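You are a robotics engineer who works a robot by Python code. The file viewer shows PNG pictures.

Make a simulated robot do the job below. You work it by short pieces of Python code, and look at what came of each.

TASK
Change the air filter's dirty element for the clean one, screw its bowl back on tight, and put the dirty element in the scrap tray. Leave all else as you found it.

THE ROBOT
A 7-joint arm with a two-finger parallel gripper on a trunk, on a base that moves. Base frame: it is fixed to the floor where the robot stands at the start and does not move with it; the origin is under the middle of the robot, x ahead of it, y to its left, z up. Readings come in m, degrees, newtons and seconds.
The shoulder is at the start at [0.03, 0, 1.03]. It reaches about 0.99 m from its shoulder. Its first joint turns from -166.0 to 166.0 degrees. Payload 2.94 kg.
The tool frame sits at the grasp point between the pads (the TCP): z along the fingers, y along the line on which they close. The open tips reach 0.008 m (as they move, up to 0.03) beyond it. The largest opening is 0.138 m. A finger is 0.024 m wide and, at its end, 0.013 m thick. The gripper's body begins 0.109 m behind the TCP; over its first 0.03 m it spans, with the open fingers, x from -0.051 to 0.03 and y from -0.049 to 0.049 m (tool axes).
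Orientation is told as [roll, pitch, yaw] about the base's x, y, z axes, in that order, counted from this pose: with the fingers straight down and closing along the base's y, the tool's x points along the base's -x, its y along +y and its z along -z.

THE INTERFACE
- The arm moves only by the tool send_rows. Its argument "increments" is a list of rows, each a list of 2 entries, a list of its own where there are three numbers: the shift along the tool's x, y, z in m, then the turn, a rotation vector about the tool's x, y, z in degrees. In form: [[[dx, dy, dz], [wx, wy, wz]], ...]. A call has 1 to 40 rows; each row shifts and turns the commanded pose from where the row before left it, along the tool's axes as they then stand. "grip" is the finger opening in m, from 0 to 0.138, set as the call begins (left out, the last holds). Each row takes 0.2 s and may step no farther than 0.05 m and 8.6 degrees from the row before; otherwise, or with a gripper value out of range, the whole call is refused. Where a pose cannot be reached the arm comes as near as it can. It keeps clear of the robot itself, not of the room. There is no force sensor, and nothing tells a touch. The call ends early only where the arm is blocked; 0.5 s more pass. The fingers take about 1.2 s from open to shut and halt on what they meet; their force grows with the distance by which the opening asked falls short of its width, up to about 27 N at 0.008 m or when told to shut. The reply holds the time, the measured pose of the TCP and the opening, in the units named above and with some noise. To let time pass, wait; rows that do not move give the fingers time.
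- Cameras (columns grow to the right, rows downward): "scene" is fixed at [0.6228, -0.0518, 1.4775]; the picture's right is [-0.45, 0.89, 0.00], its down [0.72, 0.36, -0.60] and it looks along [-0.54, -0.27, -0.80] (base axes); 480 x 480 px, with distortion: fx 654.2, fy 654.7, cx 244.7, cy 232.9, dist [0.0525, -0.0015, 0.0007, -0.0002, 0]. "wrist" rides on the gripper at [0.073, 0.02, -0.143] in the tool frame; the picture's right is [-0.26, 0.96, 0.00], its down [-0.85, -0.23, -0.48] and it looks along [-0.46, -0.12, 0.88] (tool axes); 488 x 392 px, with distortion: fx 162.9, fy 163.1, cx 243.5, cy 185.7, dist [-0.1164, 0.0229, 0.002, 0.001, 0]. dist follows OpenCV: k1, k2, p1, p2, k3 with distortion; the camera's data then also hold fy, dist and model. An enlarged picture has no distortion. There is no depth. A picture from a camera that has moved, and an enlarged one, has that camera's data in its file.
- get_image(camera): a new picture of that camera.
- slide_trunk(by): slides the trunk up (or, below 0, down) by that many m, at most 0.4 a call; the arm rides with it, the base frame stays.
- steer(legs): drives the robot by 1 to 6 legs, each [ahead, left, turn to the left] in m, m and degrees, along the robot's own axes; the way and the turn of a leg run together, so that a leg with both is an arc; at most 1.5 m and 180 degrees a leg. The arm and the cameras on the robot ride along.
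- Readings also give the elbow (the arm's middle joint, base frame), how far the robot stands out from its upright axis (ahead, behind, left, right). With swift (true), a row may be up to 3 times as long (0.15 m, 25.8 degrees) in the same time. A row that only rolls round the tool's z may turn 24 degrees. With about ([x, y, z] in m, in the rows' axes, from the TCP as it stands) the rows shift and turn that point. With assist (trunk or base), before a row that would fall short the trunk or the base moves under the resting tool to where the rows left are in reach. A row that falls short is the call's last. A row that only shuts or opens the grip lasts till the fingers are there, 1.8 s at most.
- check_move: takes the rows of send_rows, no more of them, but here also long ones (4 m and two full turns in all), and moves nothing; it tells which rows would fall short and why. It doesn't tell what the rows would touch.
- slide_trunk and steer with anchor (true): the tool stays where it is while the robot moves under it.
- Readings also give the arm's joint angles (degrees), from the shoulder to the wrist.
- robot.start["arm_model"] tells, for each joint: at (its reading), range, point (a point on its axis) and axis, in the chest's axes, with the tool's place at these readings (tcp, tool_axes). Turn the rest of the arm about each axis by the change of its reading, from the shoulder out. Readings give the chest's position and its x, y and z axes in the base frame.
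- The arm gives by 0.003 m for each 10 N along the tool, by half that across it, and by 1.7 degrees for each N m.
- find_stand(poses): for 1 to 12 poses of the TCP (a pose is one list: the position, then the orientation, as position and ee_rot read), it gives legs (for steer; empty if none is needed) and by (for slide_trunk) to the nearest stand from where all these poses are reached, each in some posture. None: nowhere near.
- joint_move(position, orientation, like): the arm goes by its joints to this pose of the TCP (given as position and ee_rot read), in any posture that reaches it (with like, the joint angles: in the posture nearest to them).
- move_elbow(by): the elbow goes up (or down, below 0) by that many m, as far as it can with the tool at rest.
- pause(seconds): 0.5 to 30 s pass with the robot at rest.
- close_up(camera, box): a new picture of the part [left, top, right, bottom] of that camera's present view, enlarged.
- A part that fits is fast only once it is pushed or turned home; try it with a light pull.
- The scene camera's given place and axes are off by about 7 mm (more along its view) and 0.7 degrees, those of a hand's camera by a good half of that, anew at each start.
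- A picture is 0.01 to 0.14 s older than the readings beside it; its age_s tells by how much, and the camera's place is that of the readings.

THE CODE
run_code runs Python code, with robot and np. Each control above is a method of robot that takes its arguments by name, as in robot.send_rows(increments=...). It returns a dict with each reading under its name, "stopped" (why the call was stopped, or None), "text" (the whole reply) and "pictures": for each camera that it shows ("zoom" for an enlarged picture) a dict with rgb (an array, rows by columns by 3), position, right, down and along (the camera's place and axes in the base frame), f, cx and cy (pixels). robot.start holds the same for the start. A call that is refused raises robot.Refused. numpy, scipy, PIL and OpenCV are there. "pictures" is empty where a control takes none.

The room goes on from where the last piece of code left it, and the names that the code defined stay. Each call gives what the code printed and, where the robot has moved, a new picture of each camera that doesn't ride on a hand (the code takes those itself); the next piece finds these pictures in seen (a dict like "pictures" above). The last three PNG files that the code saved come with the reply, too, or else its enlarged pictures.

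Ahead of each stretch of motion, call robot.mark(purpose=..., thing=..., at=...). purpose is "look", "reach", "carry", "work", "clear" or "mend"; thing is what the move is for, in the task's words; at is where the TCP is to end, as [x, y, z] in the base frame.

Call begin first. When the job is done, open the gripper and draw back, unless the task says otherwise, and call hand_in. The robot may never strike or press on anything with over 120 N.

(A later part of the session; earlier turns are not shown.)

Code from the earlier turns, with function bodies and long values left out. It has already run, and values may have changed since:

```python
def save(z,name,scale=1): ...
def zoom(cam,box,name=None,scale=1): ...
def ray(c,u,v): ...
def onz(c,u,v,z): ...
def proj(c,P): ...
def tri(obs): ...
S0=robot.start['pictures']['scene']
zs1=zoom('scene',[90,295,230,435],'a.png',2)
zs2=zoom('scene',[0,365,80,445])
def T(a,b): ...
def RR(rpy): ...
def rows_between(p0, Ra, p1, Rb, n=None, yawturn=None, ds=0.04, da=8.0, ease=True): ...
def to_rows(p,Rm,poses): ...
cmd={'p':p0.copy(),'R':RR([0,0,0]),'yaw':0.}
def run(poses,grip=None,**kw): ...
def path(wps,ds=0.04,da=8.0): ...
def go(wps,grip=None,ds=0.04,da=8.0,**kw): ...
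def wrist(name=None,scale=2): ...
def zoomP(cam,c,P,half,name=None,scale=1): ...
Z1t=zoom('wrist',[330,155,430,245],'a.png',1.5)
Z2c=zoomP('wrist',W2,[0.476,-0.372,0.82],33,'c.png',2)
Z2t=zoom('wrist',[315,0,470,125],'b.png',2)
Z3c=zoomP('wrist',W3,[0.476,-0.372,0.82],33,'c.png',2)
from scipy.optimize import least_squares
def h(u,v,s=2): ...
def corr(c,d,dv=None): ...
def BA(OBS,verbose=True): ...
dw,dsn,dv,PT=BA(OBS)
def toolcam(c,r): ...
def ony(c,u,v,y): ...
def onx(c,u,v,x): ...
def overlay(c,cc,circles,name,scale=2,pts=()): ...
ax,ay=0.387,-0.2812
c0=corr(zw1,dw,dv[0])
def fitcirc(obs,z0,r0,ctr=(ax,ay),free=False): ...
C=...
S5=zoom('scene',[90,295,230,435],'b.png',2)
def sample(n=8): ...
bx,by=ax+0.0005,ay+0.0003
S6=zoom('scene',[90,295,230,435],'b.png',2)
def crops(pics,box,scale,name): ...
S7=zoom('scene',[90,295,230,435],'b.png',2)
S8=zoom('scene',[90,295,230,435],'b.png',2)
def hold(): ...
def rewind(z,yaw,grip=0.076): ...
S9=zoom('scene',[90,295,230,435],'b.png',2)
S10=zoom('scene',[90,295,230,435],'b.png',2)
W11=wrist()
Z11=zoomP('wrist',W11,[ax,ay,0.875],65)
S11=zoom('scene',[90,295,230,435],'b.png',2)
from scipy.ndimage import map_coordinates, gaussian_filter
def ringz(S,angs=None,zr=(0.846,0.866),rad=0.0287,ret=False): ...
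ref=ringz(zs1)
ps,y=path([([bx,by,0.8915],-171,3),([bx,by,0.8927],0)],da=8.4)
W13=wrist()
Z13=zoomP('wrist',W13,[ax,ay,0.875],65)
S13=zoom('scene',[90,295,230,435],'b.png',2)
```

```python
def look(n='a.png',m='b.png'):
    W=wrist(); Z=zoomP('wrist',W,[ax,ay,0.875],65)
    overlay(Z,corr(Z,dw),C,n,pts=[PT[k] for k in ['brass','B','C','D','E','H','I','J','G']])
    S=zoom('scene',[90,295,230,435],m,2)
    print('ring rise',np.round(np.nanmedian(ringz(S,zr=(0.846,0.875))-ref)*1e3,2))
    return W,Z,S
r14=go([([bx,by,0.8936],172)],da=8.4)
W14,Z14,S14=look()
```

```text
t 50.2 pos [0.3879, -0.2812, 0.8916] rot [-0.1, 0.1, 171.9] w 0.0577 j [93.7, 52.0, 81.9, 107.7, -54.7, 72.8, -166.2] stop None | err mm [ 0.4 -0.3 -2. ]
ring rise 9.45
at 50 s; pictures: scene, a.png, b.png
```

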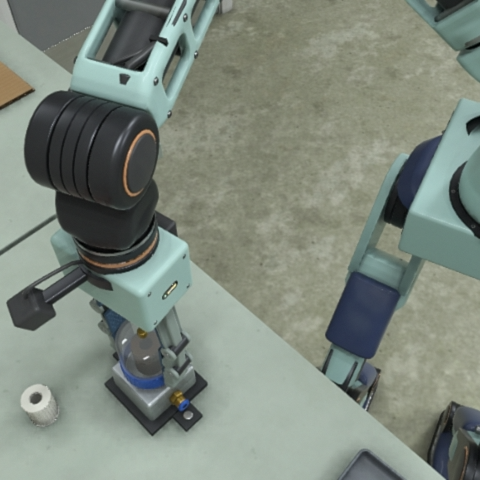

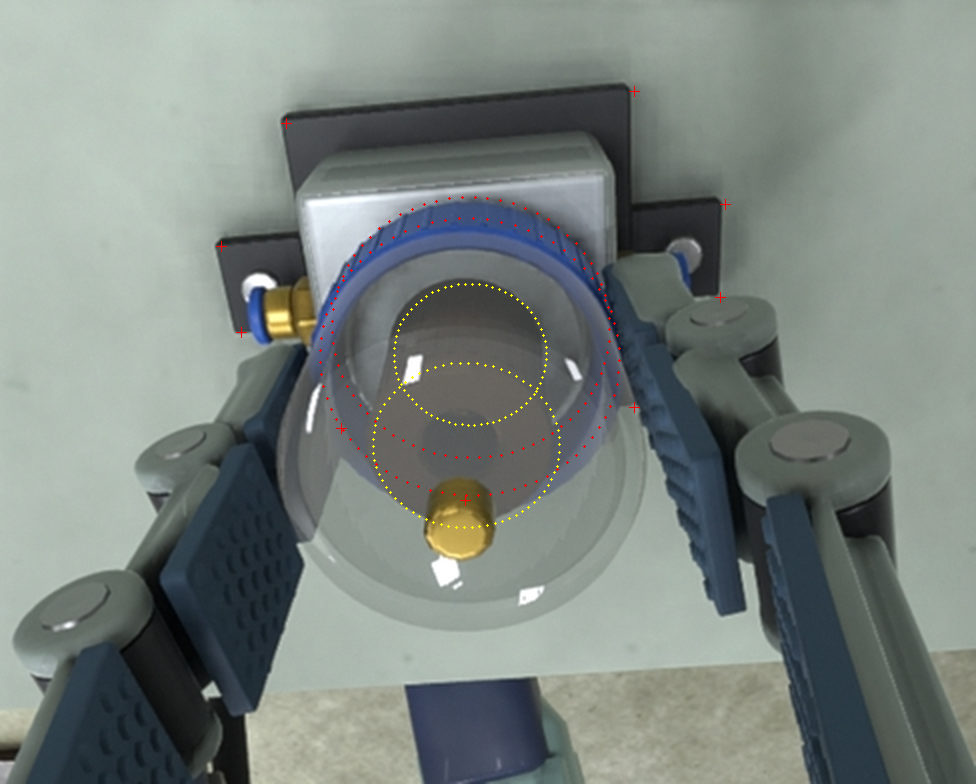

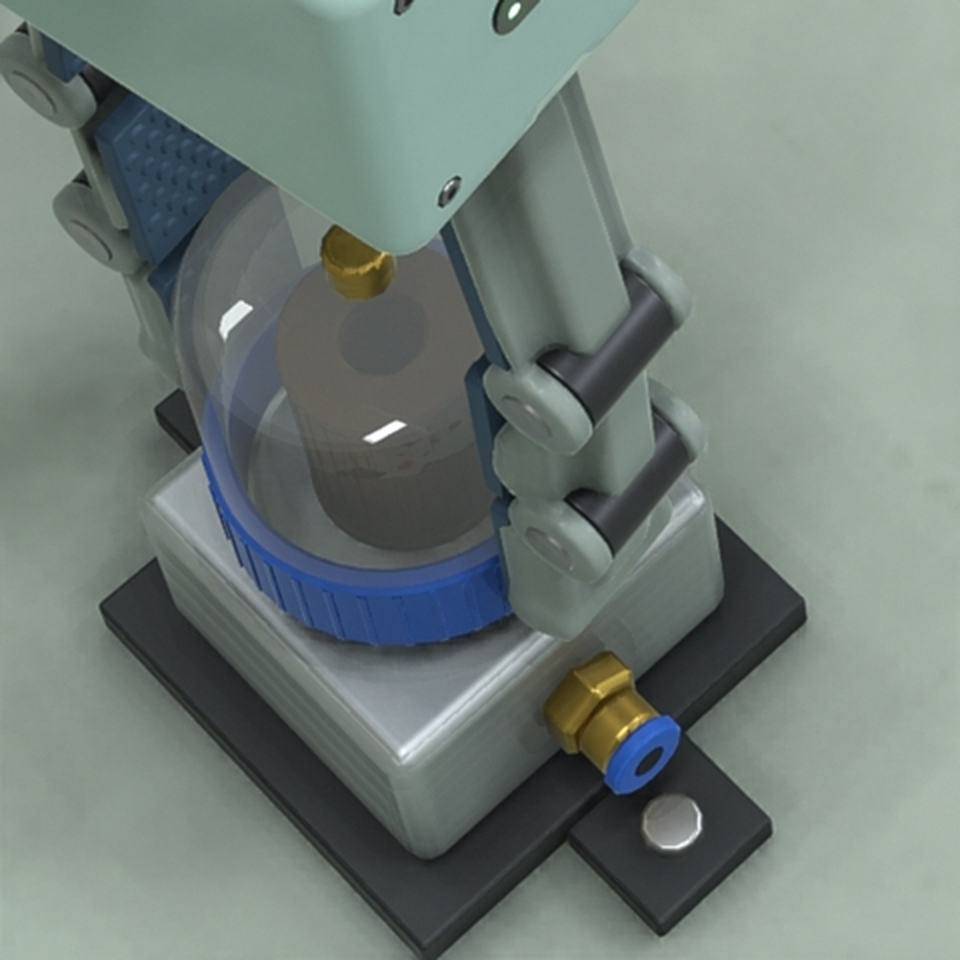

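```python
cs2=corr(zs2,dsn);c2c=corr(Z2c,dw,dv[2]);c3c=corr(Z3c,dw,dv[3])
def fitc(obs,z0,r0,ctr,free=True):
    def res(x):
        c=x[2:4] if free else np.array(ctr)
        return [np.linalg.norm(onz(cc,*h(u,v,s),x[0])[:2]-c)-x[1] for cc,s,pts in obs for u,v in pts]
    s=least_squares(res,[z0,r0]+(list(ctr) if free else []),x_scale=0.001);return np.round(s.x,4),np.round(np.array(s.fun)*1e3,1)
top=fitc([(cs2,1,[(124,215),(230,115),(305,185),(200,285)]),(c2c,2,[(364,490),(480,367),(560,450),(445,573)]),(c3c,2,[(398,440),(522,291),(624,420),(498,569)]),(c0,2,[(279,548),(363,545),(321,574)])],0.848,0.015,(0.4655,-0.3712));print(top)
print(fitc([(cs2,1,[(250,369),(325,335),(356,275)]),(c2c,2,[(295,460),(390,351),(320,520)]),(c3c,2,[(373,480),(462,591),(400,563)]),(c0,2,[(312,432),(271,458)])],0.808,0.015,top[0][2:],False))
print('hole',fitc([(c2c,2,[(419,480),(467,429),(500,465),(452,515)]),(c3c,2,[(464,440),(515,378),(556,430),(505,491)])],0.848,0.006,top[0][2:],False))
c2t=corr(Z2t,dw,dv[2]);c1t=corr(Z1t,dw,dv[1])
for n,a,b in[('rim near-left',(196,82),(345,128)),('rim far-right',(858,300),(222,510)),('floor far right',(735,335),(192,468)),('label',(237,281),(237,208))]:
    P,e=tri([(c2t,*h(*a)),(c1t,*h(*b,1.5))]);print(n,np.round(P,4),np.round(np.array(e)*1e3,1))
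print(np.round(onz(c2t,*h(405,636),0.845),3),np.round(onz(c1t,*h(547,257,1.5),0.845),3))
print(proj(corr(S0,dsn),[0.33,-0.41,0.808]))
```

```text
(array([ 0.8482,  0.0151,  0.4655, -0.3712]), array([-0.3, -0.2,  0.1,  0.3, -0.1, -0.1, -0. ,  0.2, -0.2,  0.1,  0.1,
        0. ,  0. ,  0.1,  0.1]))
(array([0.8103, 0.015 ]), array([ 0.1, -0.5,  0.1, -0.5, -0. ,  0.1, -0.1,  0. ,  0.1,  0.2,  0.5]))
hole (array([0.8478, 0.0062]), array([ 0.1, -0. , -0.1,  0.3, -0.2, -0. ,  0. , -0.1]))
rim near-left [ 0.6152 -0.311   0.8315] [0.4 0.4]
rim far-right [ 0.6747 -0.4965  0.8309] [0.2 0.2]
floor far right [ 0.6669 -0.488   0.8139] [0.2 0.2]
label [ 0.5953 -0.3486  0.8308] [0.5 0.5]
[ 0.558 -0.45   0.845] [ 0.707 -0.342  0.845]
[[ 89.31190279 301.01303531]]
at 50 s; pictures: none, as the robot has not moved
```

```python
BX,BY=0.33,-0.41
robot.mark(purpose='carry',thing="air filter's bowl",at=[BX,BY,0.837])
r15=go([([bx,by,0.905],172,1),([bx,by,0.93],170,1),([bx,by,0.955],166,1),([0.382,-0.293,0.966],158,1),([0.368,-0.325,0.965],150,1),([0.352,-0.36,0.95],142,1),([0.338,-0.392,0.925],134,1),([0.331,-0.407,0.895],128,1),([BX,BY,0.865],125,1),([BX,BY,0.847],125,1)])
W15=wrist('a.png')
S15=zoom('scene',[30,230,170,370],'b.png',2)
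S15f=zoom('scene',[90,295,230,435],'c.png',2)
```

```text
t 52.7 pos [0.3306, -0.4092, 0.8453] rot [0.0, 0.0, 124.8] w 0.0577 j [98.3, 53.7, 68.1, 98.3, -54.0, 67.5, -139.5] stop None | err mm [ 0.6  0.8 -1.7]
at 53 s; pictures: scene, a.png, b.png, c.png
```

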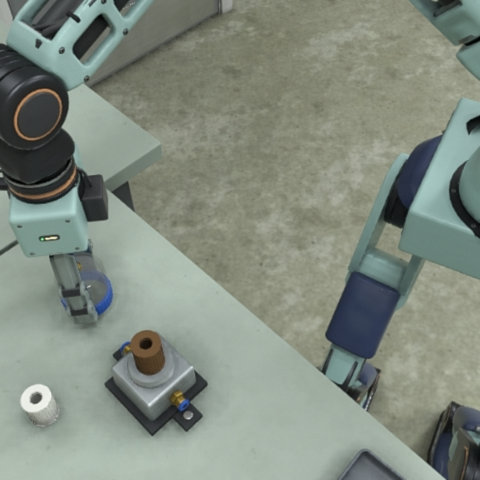

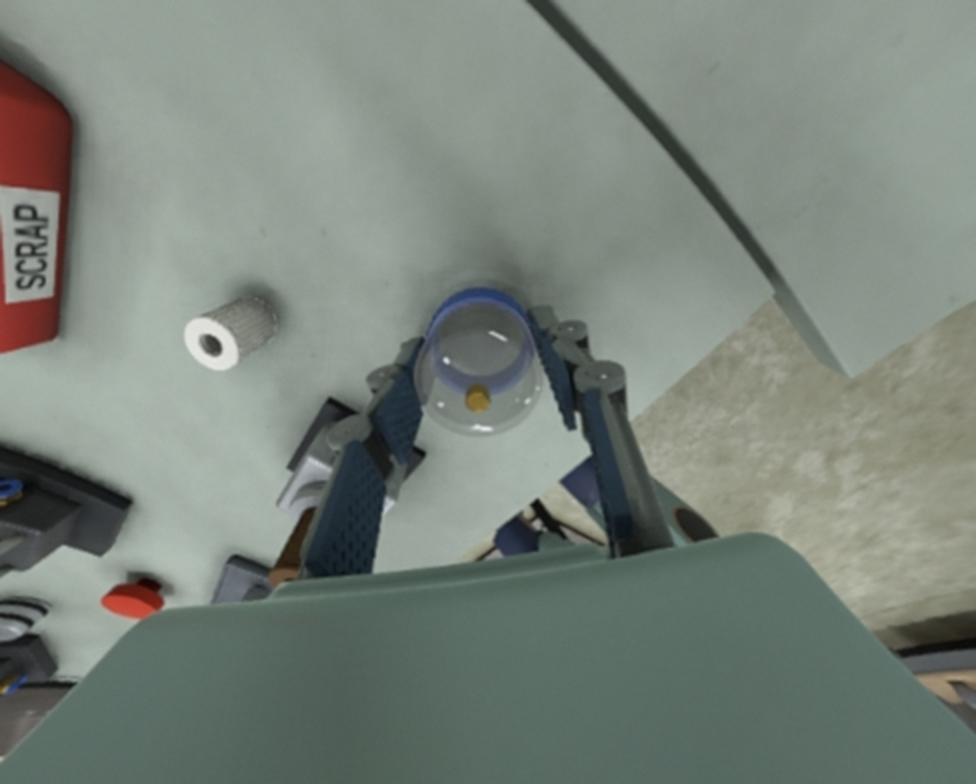

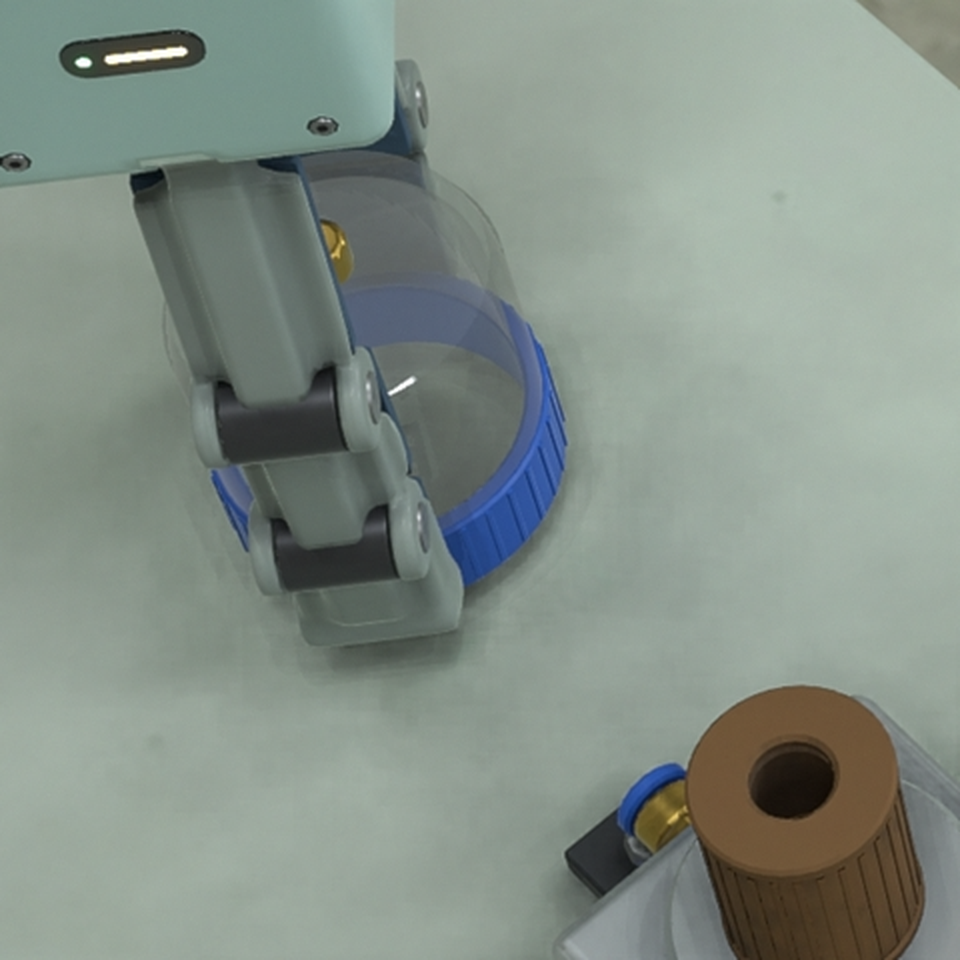

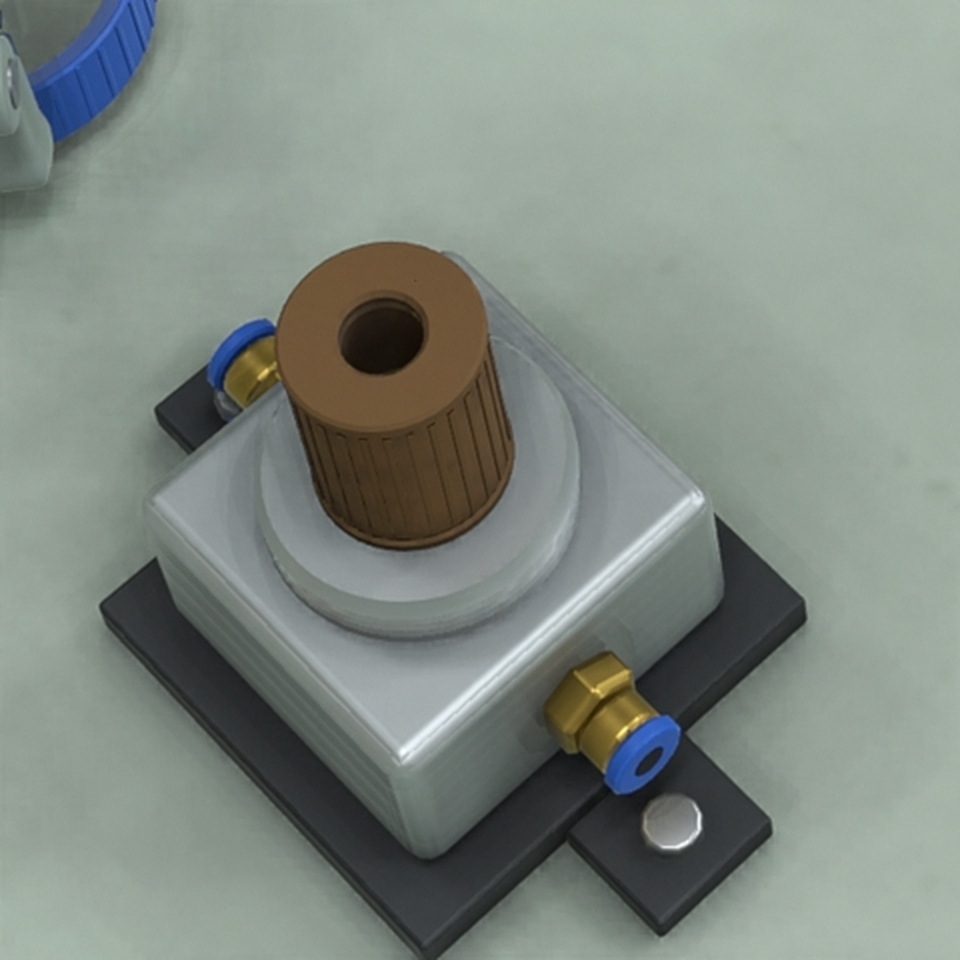

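```python
Z15=zoomP('wrist',W15,[BX,BY,0.835],50,'a.png',2)
Z15c=zoomP('wrist',W15,[0.4655,-0.3712,0.83],33,'b.png',2)
c15=corr(Z15,dw);cs15=corr(S15,dsn)
for zb in[0.818]:
    C15=[((BX+0.0003,BY+0.0005,zb),0.0287,'red'),((BX+0.0003,BY+0.0005,zb+0.016),0.0287,'yellow')]
    overlay(Z15,c15,C15,'a.png');overlay(S15,cs15,C15,'c.png')
```

```text
at 53 s; pictures: b.png, a.png, c.png
```

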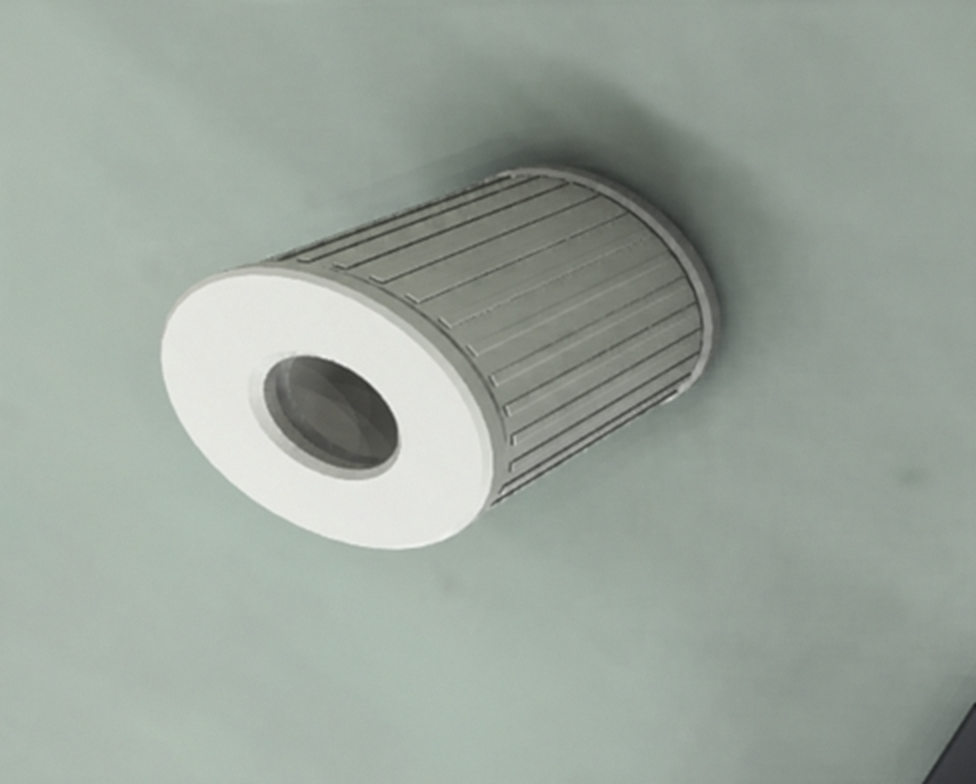

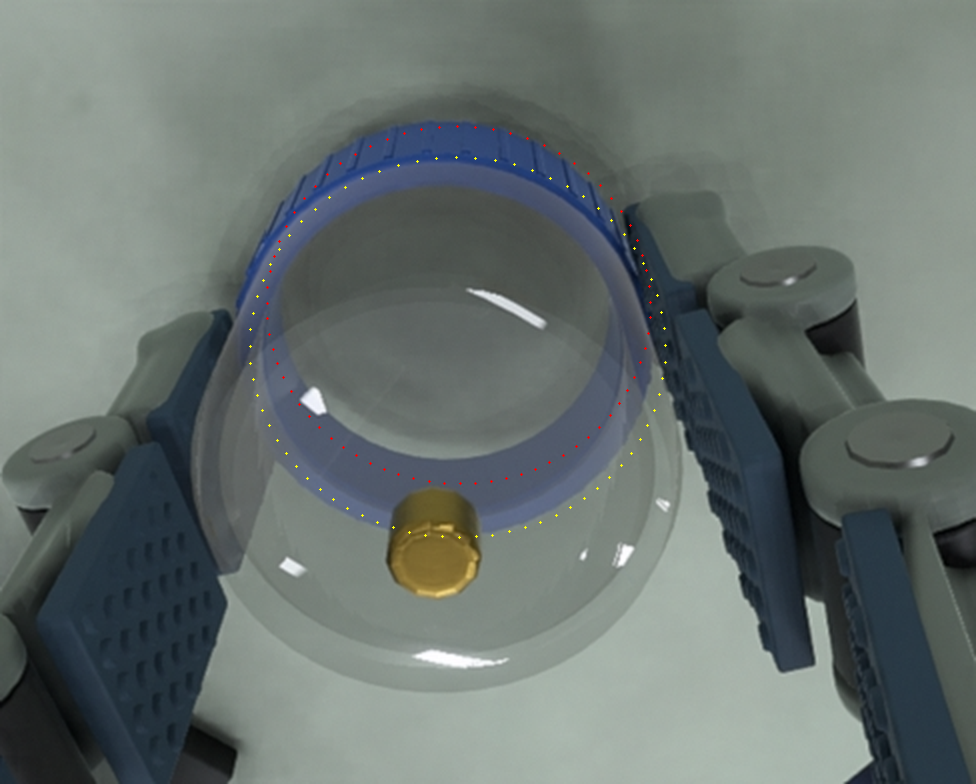

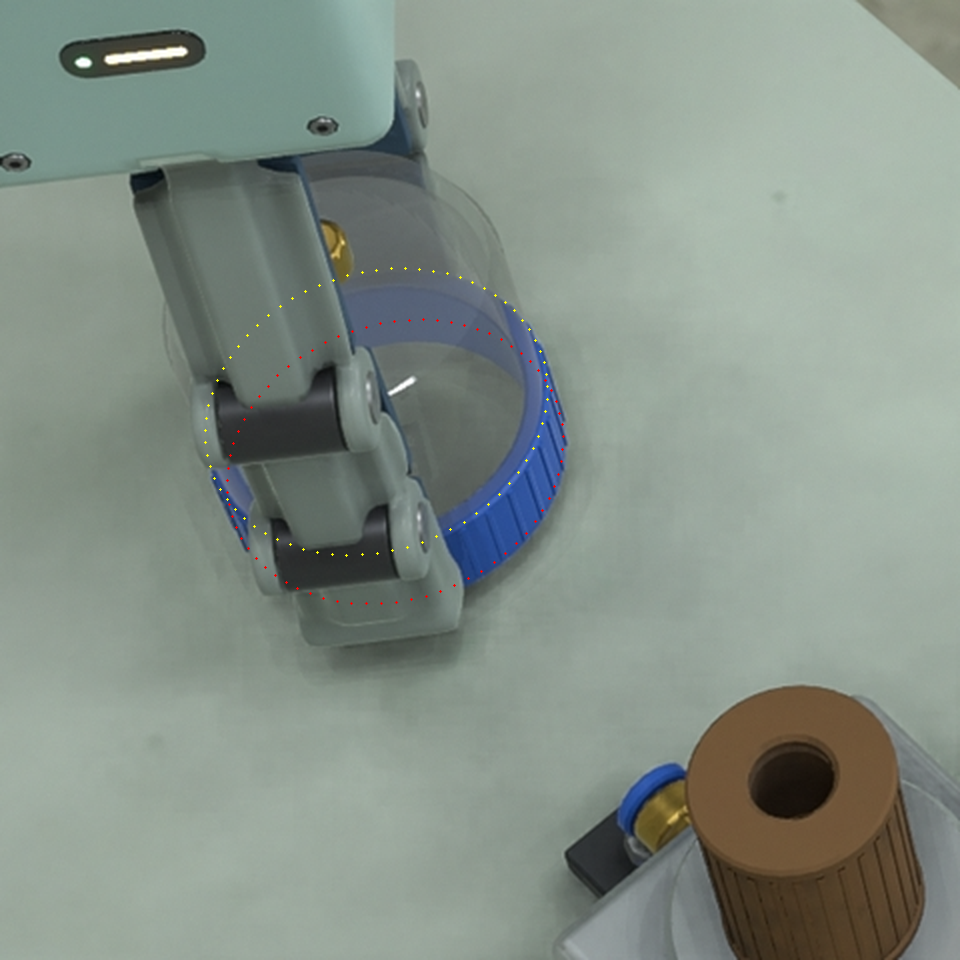

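```python
r16=go([([BX,BY,0.841],125,1),([BX,BY,0.838],125,1)])
W16=wrist(); Z16=zoomP('wrist',W16,[BX,BY,0.835],50)
S16=zoom('scene',[30,230,170,370])
robot.mark(purpose='clear',thing="air filter's bowl",at=[BX,BY,0.90])
ps,y=path([([BX,BY,0.865],125,1),([BX,BY,0.90],120,1)])
ps2=hold()+ps
cmd_b=dict(cmd)
r17=run(ps2,grip=0.08);cmd['yaw']=y
robot.mark(purpose='reach',thing="dirty element",at=[ax,ay,0.896])
r18=go([([0.336,-0.397,0.925],112,1),([0.355,-0.355,0.948],88,3),([0.378,-0.302,0.95],60,4),([ax+0.0003,ay,0.938],44,2)],grip=0.06)
W18=wrist(); Z18=zoomP('wrist',W18,[ax,ay,0.885],50)
CE=[((ax,ay,0.905),0.015,'yellow'),((ax,ay,0.905),0.0062,'yellow'),((ax,ay,0.867),0.015,'yellow')]
overlay(Z18,corr(Z18,dw),CE,'a.png',pts=[PT[k] for k in ['B','C','D','E','H','I','J','G']])
S18=zoom('scene',[30,230,170,370],'b.png',2)
```

```text
t 53.3 pos [0.331, -0.4088, 0.8381] rot [0.0, 0.0, 124.8] w 0.0577 j [98.0, 54.3, 67.3, 98.7, -54.7, 66.6, -139.1] stop None | err mm [1.  1.2 0.1]
t 54.8 pos [0.3298, -0.4092, 0.8987] rot [-0.2, -0.3, 119.8] w 0.0796 j [99.8, 49.6, 71.6, 95.7, -49.1, 72.4, -137.5] stop None | err mm [-0.2  0.8 -1.3]
t 57.3 pos [0.3866, -0.2796, 0.9382] rot [0.0, 0.0, 43.6] w 0.0596 j [85.5, 28.8, 61.3, 104.5, -28.2, 63.8, -57.7] stop None | err mm [-0.7  1.6  0.2]
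at 57 s; pictures: scene, a.png, b.png
```

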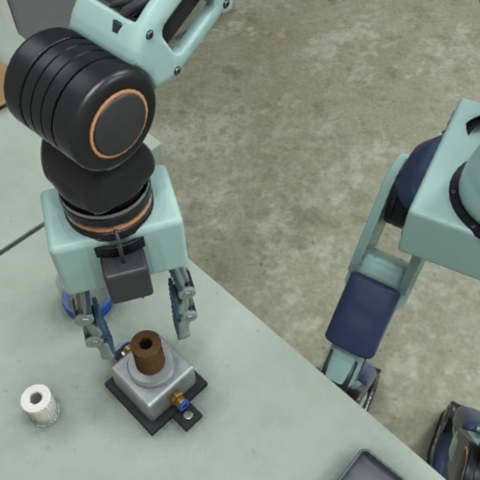

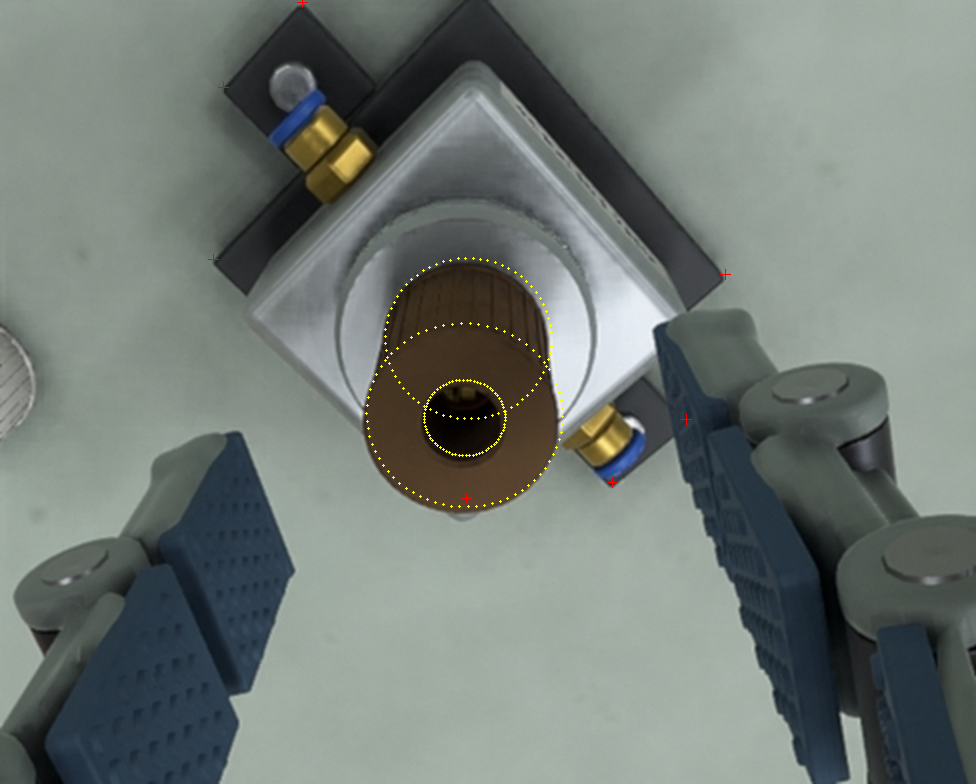

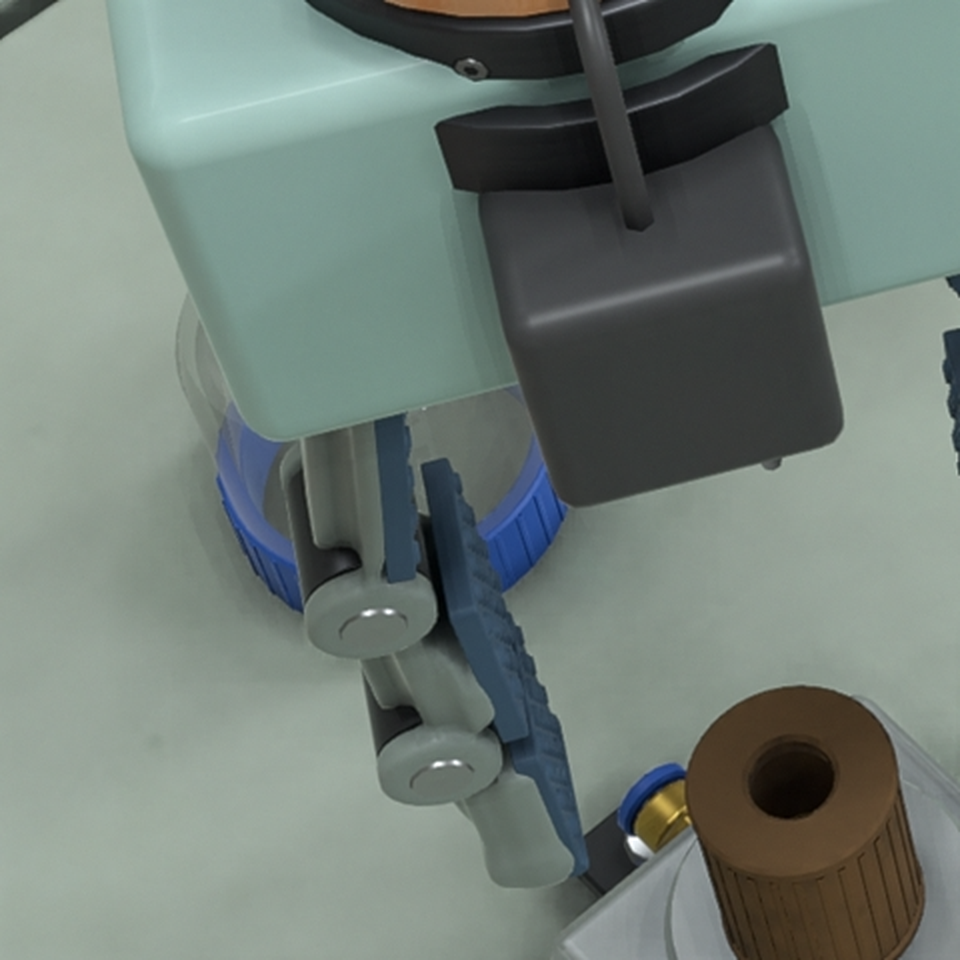

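```python
ex,ey=ax+0.0005,ay-0.0003
r19=go([([ex,ey,0.912],44,1),([ex,ey,0.897],44,1)],grip=0.05)
W19=wrist(); Z19=zoomP('wrist',W19,[ax,ay,0.885],55)
overlay(Z19,corr(Z19,dw),CE,'a.png',pts=[PT[k] for k in ['B','C','D','E','H','I','J','G']])
r20=run(hold(),grip=0.0)
W20=wrist(); Z20=zoomP('wrist',W20,[ax,ay,0.885],55)
overlay(Z20,corr(Z20,dw),CE,'b.png',pts=[PT[k] for k in ['B','C','D','E','H','I','J','G']])
S20=zoom('scene',[90,295,230,435],'c.png',2)
```

```text
t 58.0 pos [0.3865, -0.2823, 0.8939] rot [0.0, 0.0, 43.6] w 0.0497 j [83.5, 32.6, 58.7, 107.4, -32.6, 58.9, -54.7] stop None | err mm [-1.  -0.8 -3.1]
t 58.9 pos [0.3866, -0.2816, 0.8959] rot [0.0, 0.0, 43.6] w 0.0291 j [83.6, 32.4, 58.7, 107.4, -32.5, 58.9, -54.7] stop None | err mm [-0.9 -0.1 -1.1]
at 59 s; pictures: scene, a.png, b.png, c.png
```

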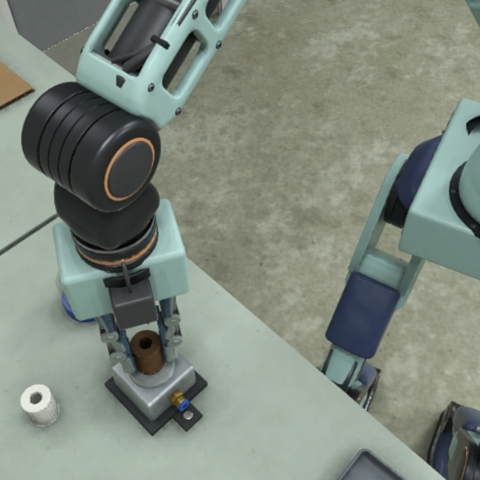

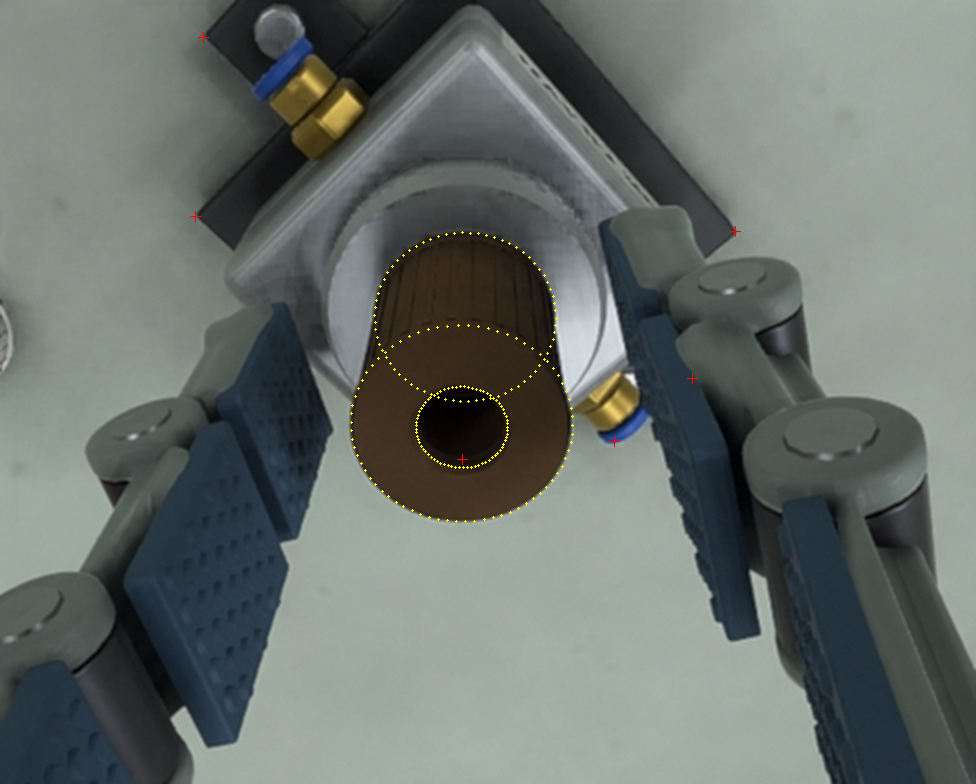

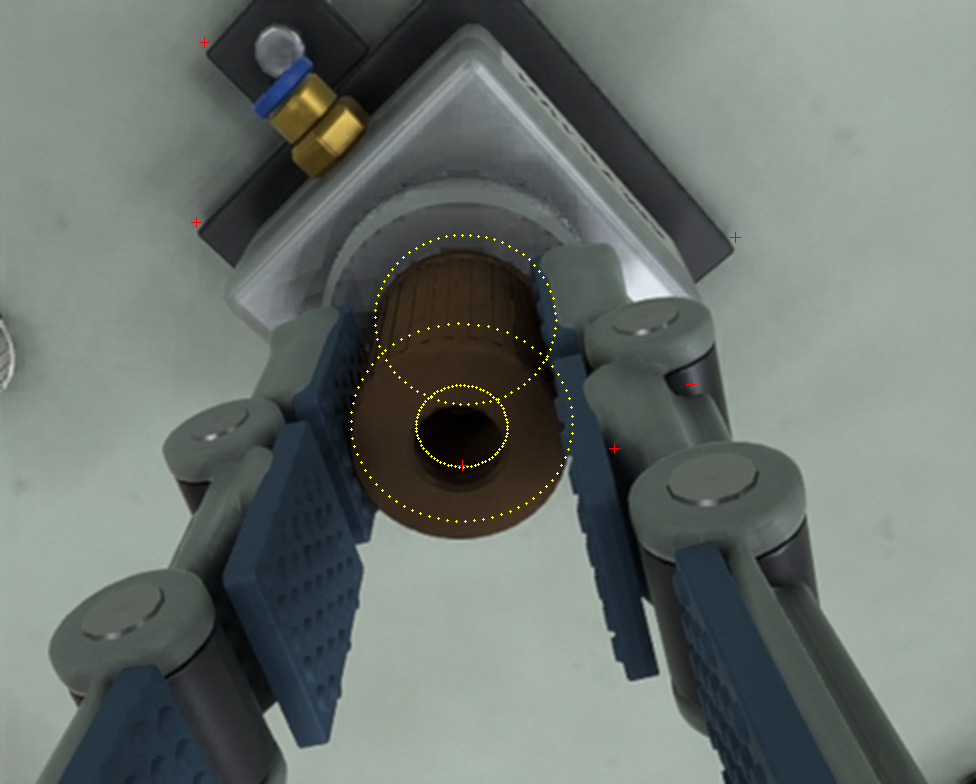

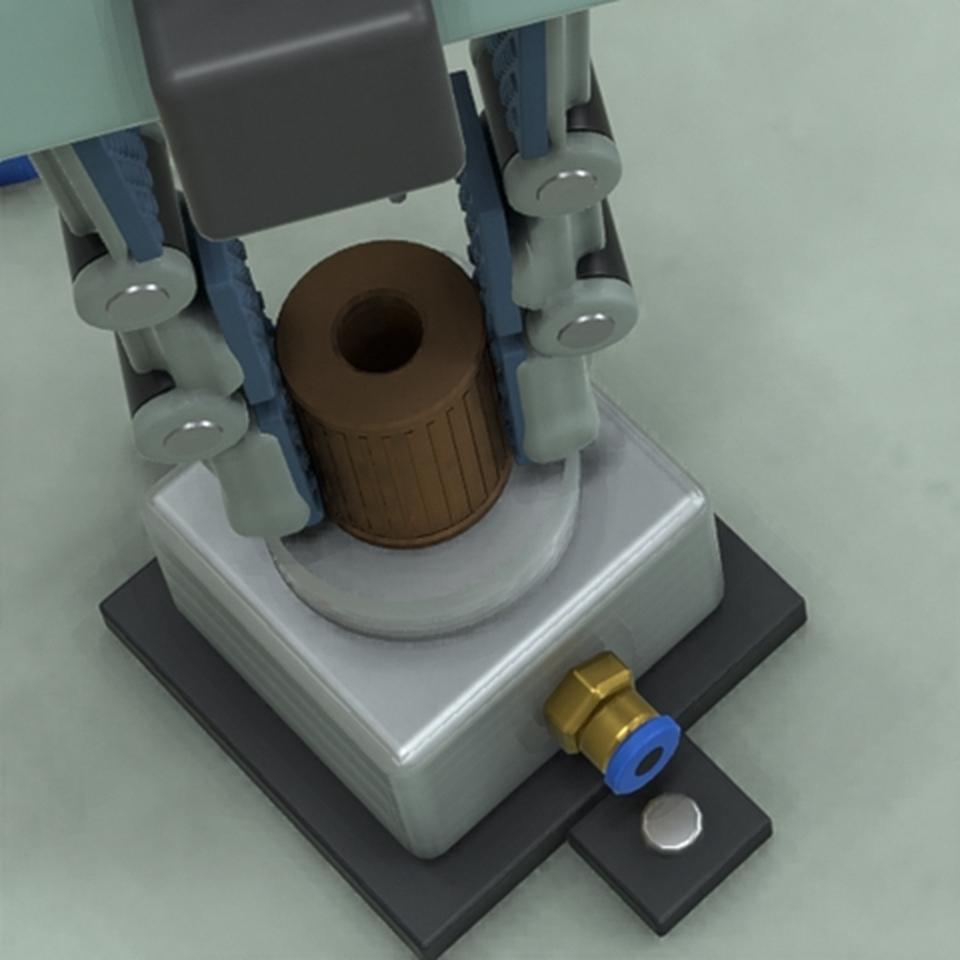

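```python
robot.mark(purpose='carry',thing="dirty element",at=[0.637,-0.401,0.843])
r21=go([([ex,ey,0.909],44,3),([ex,ey,0.945],44,3)])
W21=wrist(); Z21=zoomP('wrist',W21,[ax,ay,0.895],55)
overlay(Z21,corr(Z21,dw),CE[2:],'a.png',pts=[PT[k] for k in ['B','C','D','E','H','I','J','G']])
S21=zoom('scene',[90,275,230,415],'b.png',2)
print(np.round(onz(c2t,*h(835,0),0.81),3),np.round(onz(c2t,*h(935,708),0.81),3))
```

```text
t 60.5 pos [0.3873, -0.2825, 0.9445] rot [0.0, 0.0, 43.6] w 0.0291 j [85.9, 28.5, 61.7, 103.7, -27.8, 64.7, -58.3] stop None | err mm [-0.2 -1.  -0.5]
[ 0.718 -0.446  0.81 ] [ 0.649 -0.654  0.81 ]
at 61 s; pictures: scene, a.png, b.png
```

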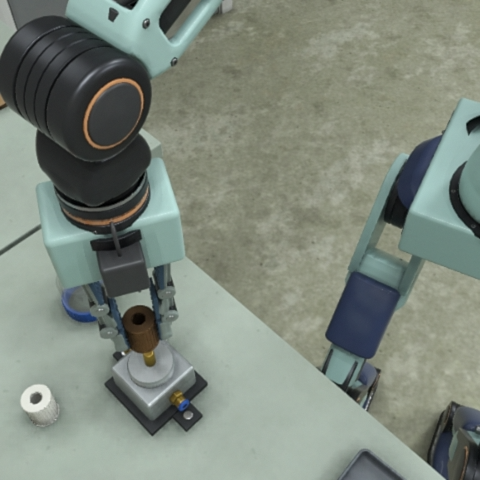

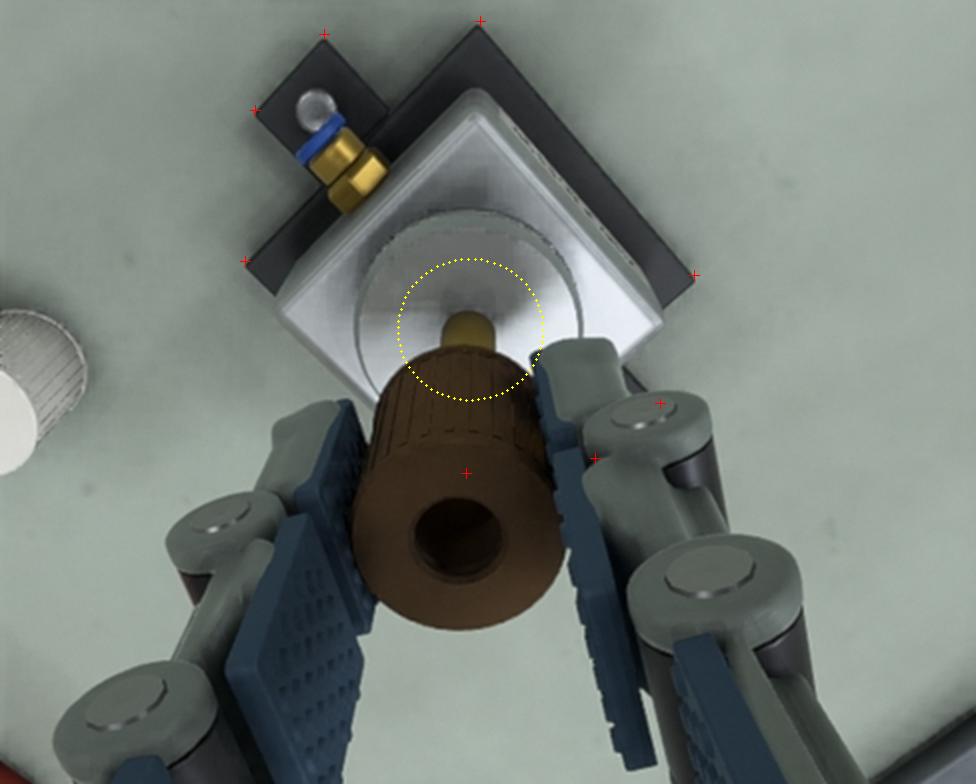

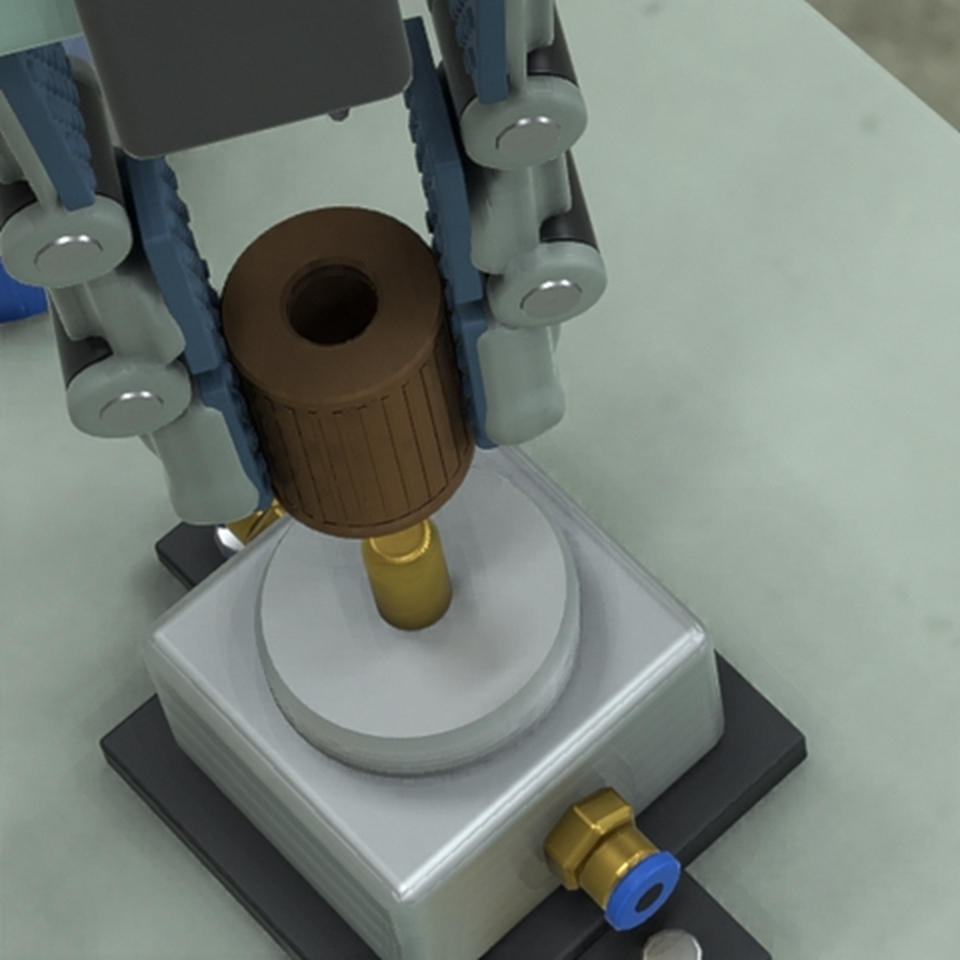

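```python
TX,TY=0.634,-0.400
r22=go([([0.43,-0.302,0.952],37,2),([0.56,-0.365,0.94],15,4),([0.615,-0.391,0.915],5,2),([TX,TY,0.872],0,2)])
W22=wrist('a.png'); Z22=zoomP('wrist',W22,[TX,TY,0.82],90)
c22=corr(Z22,dw)
overlay(Z22,c22,[((TX,TY,0.813),0.015,'yellow')],'b.png',pts=[[0.6152,-0.311,0.8315],[0.6747,-0.4965,0.8309],[0.6669,-0.488,0.8139]])
S22=zoom('scene',[105,320,195,410],'c.png',2)
```

```text
t 62.7 pos [0.6075, -0.3878, 0.9188] rot [0.0, 0.0, 6.5] w 0.0291 j [38.1, 71.7, 38.8, 13.3, -37.0, 97.8, -36.3] stop None | err mm [-26.5  12.2  46.8]
at 63 s; pictures: scene, a.png, b.png, c.png
```

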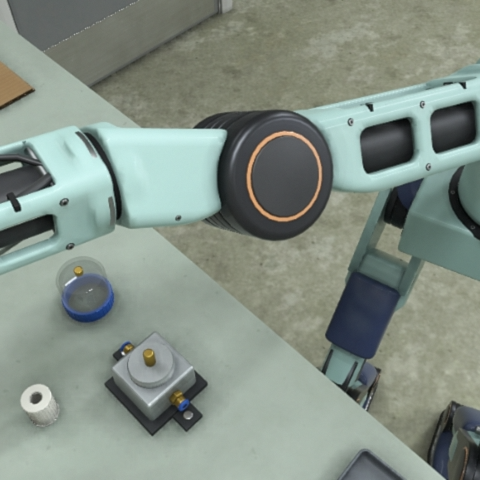

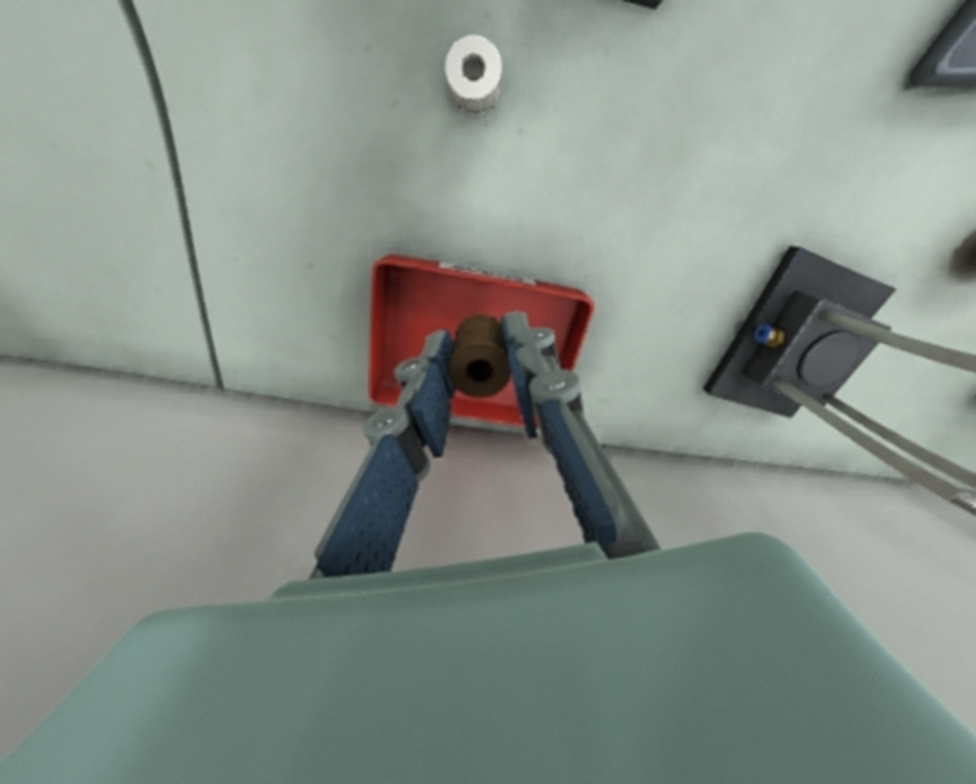

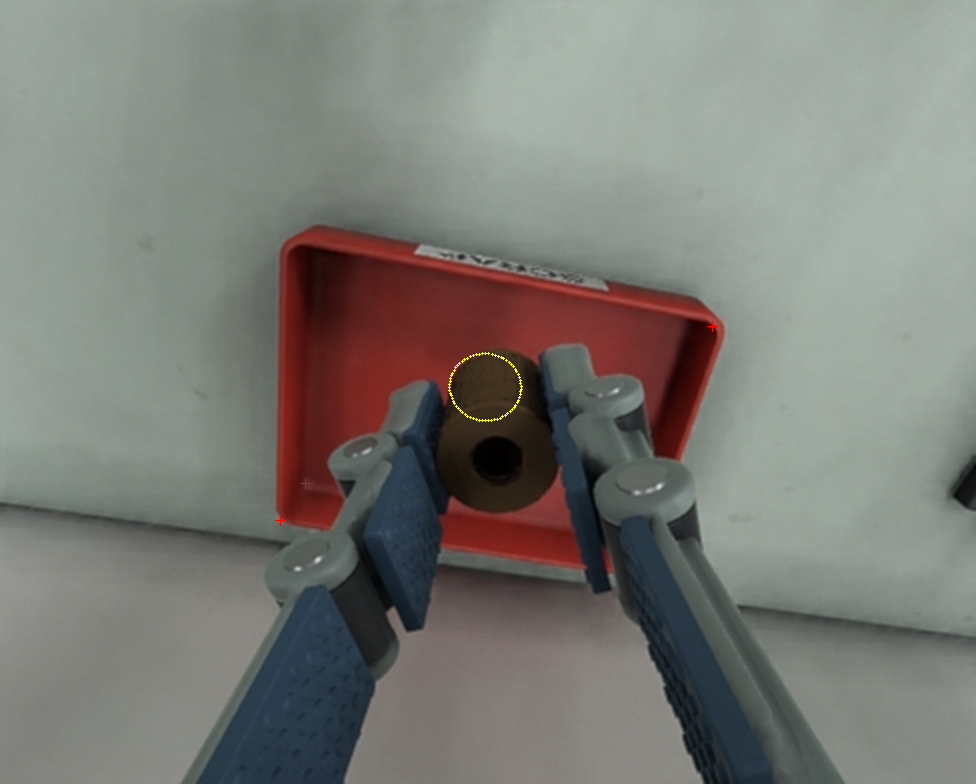

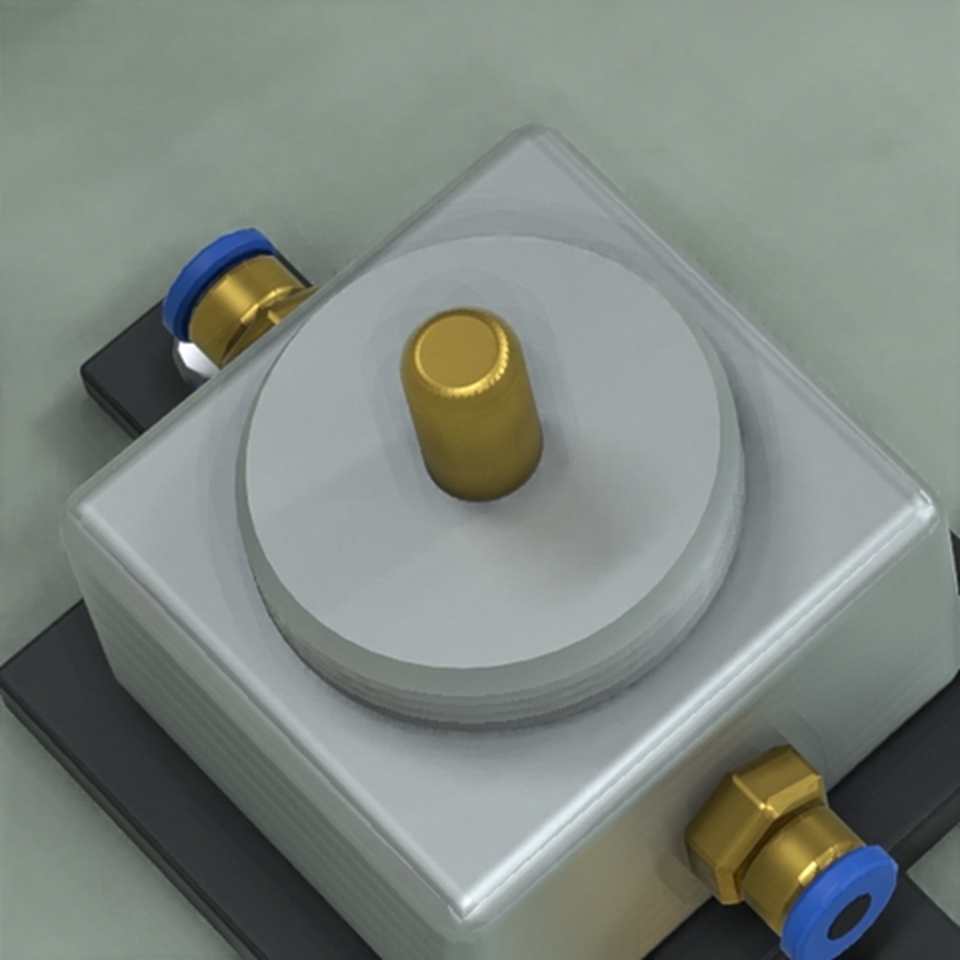

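```python
print(r22['text'])
cmd['p']=np.array(r22['position']);cmd['R']=RR([0,0,6.5]);cmd['yaw']=6.5
for n,uv in [('near right rim',(287,243)),('near left rim',(720,322))]: print(n,np.round(onz(c22,*h(*uv),0.831),4))
TX,TY=0.624,-0.378
ps,y=path([([0.616,-0.383,0.89],-2,2),([TX,TY,0.858],-10,2),([TX,TY,0.843],-10,2)])
print(robot.check_move(increments=to_rows(cmd['p'],cmd['R'],ps))['text'])
Z22c=zoomP('wrist',W22,[0.4655,-0.3712,0.83],33,'a.png',2)
```

```text
t: 62.7
position: [0.6075, -0.3878, 0.9188]
ee_rot: [0.0, 0.0, 6.5]
width: 0.0291
joint angles: [38.1, 71.7, 38.8, 13.3, -37.0, 97.8, -36.3]
elbow: [0.3173, -0.198, 1.1165]
out of reach, approached as far as the arm can: row 8 (row 8: the arm is stretched; short by 0.011 m and 2.0 degrees)
joints allow a turn about the tool's z of: [210.0, -130.0]
trunk travel left (down, up): [-0.25, 0.204]
robot x, y, heading: [0.0029, 0.0004, -0.1]
stands out: [0.659, 0.283, 0.283, 0.438]
chest position: [-0.0007, -0.0005, 1.0273]
chest axes: [[1.0, 0.0, 0.0002], [0.0, 1.0, 0.0], [-0.0002, 0.0, 1.0]]
near right rim [ 0.5634 -0.4574  0.831 ]
near left rim [ 0.6142 -0.3081  0.831 ]
every row is in reach
at 63 s; pictures: scene, a.png
```

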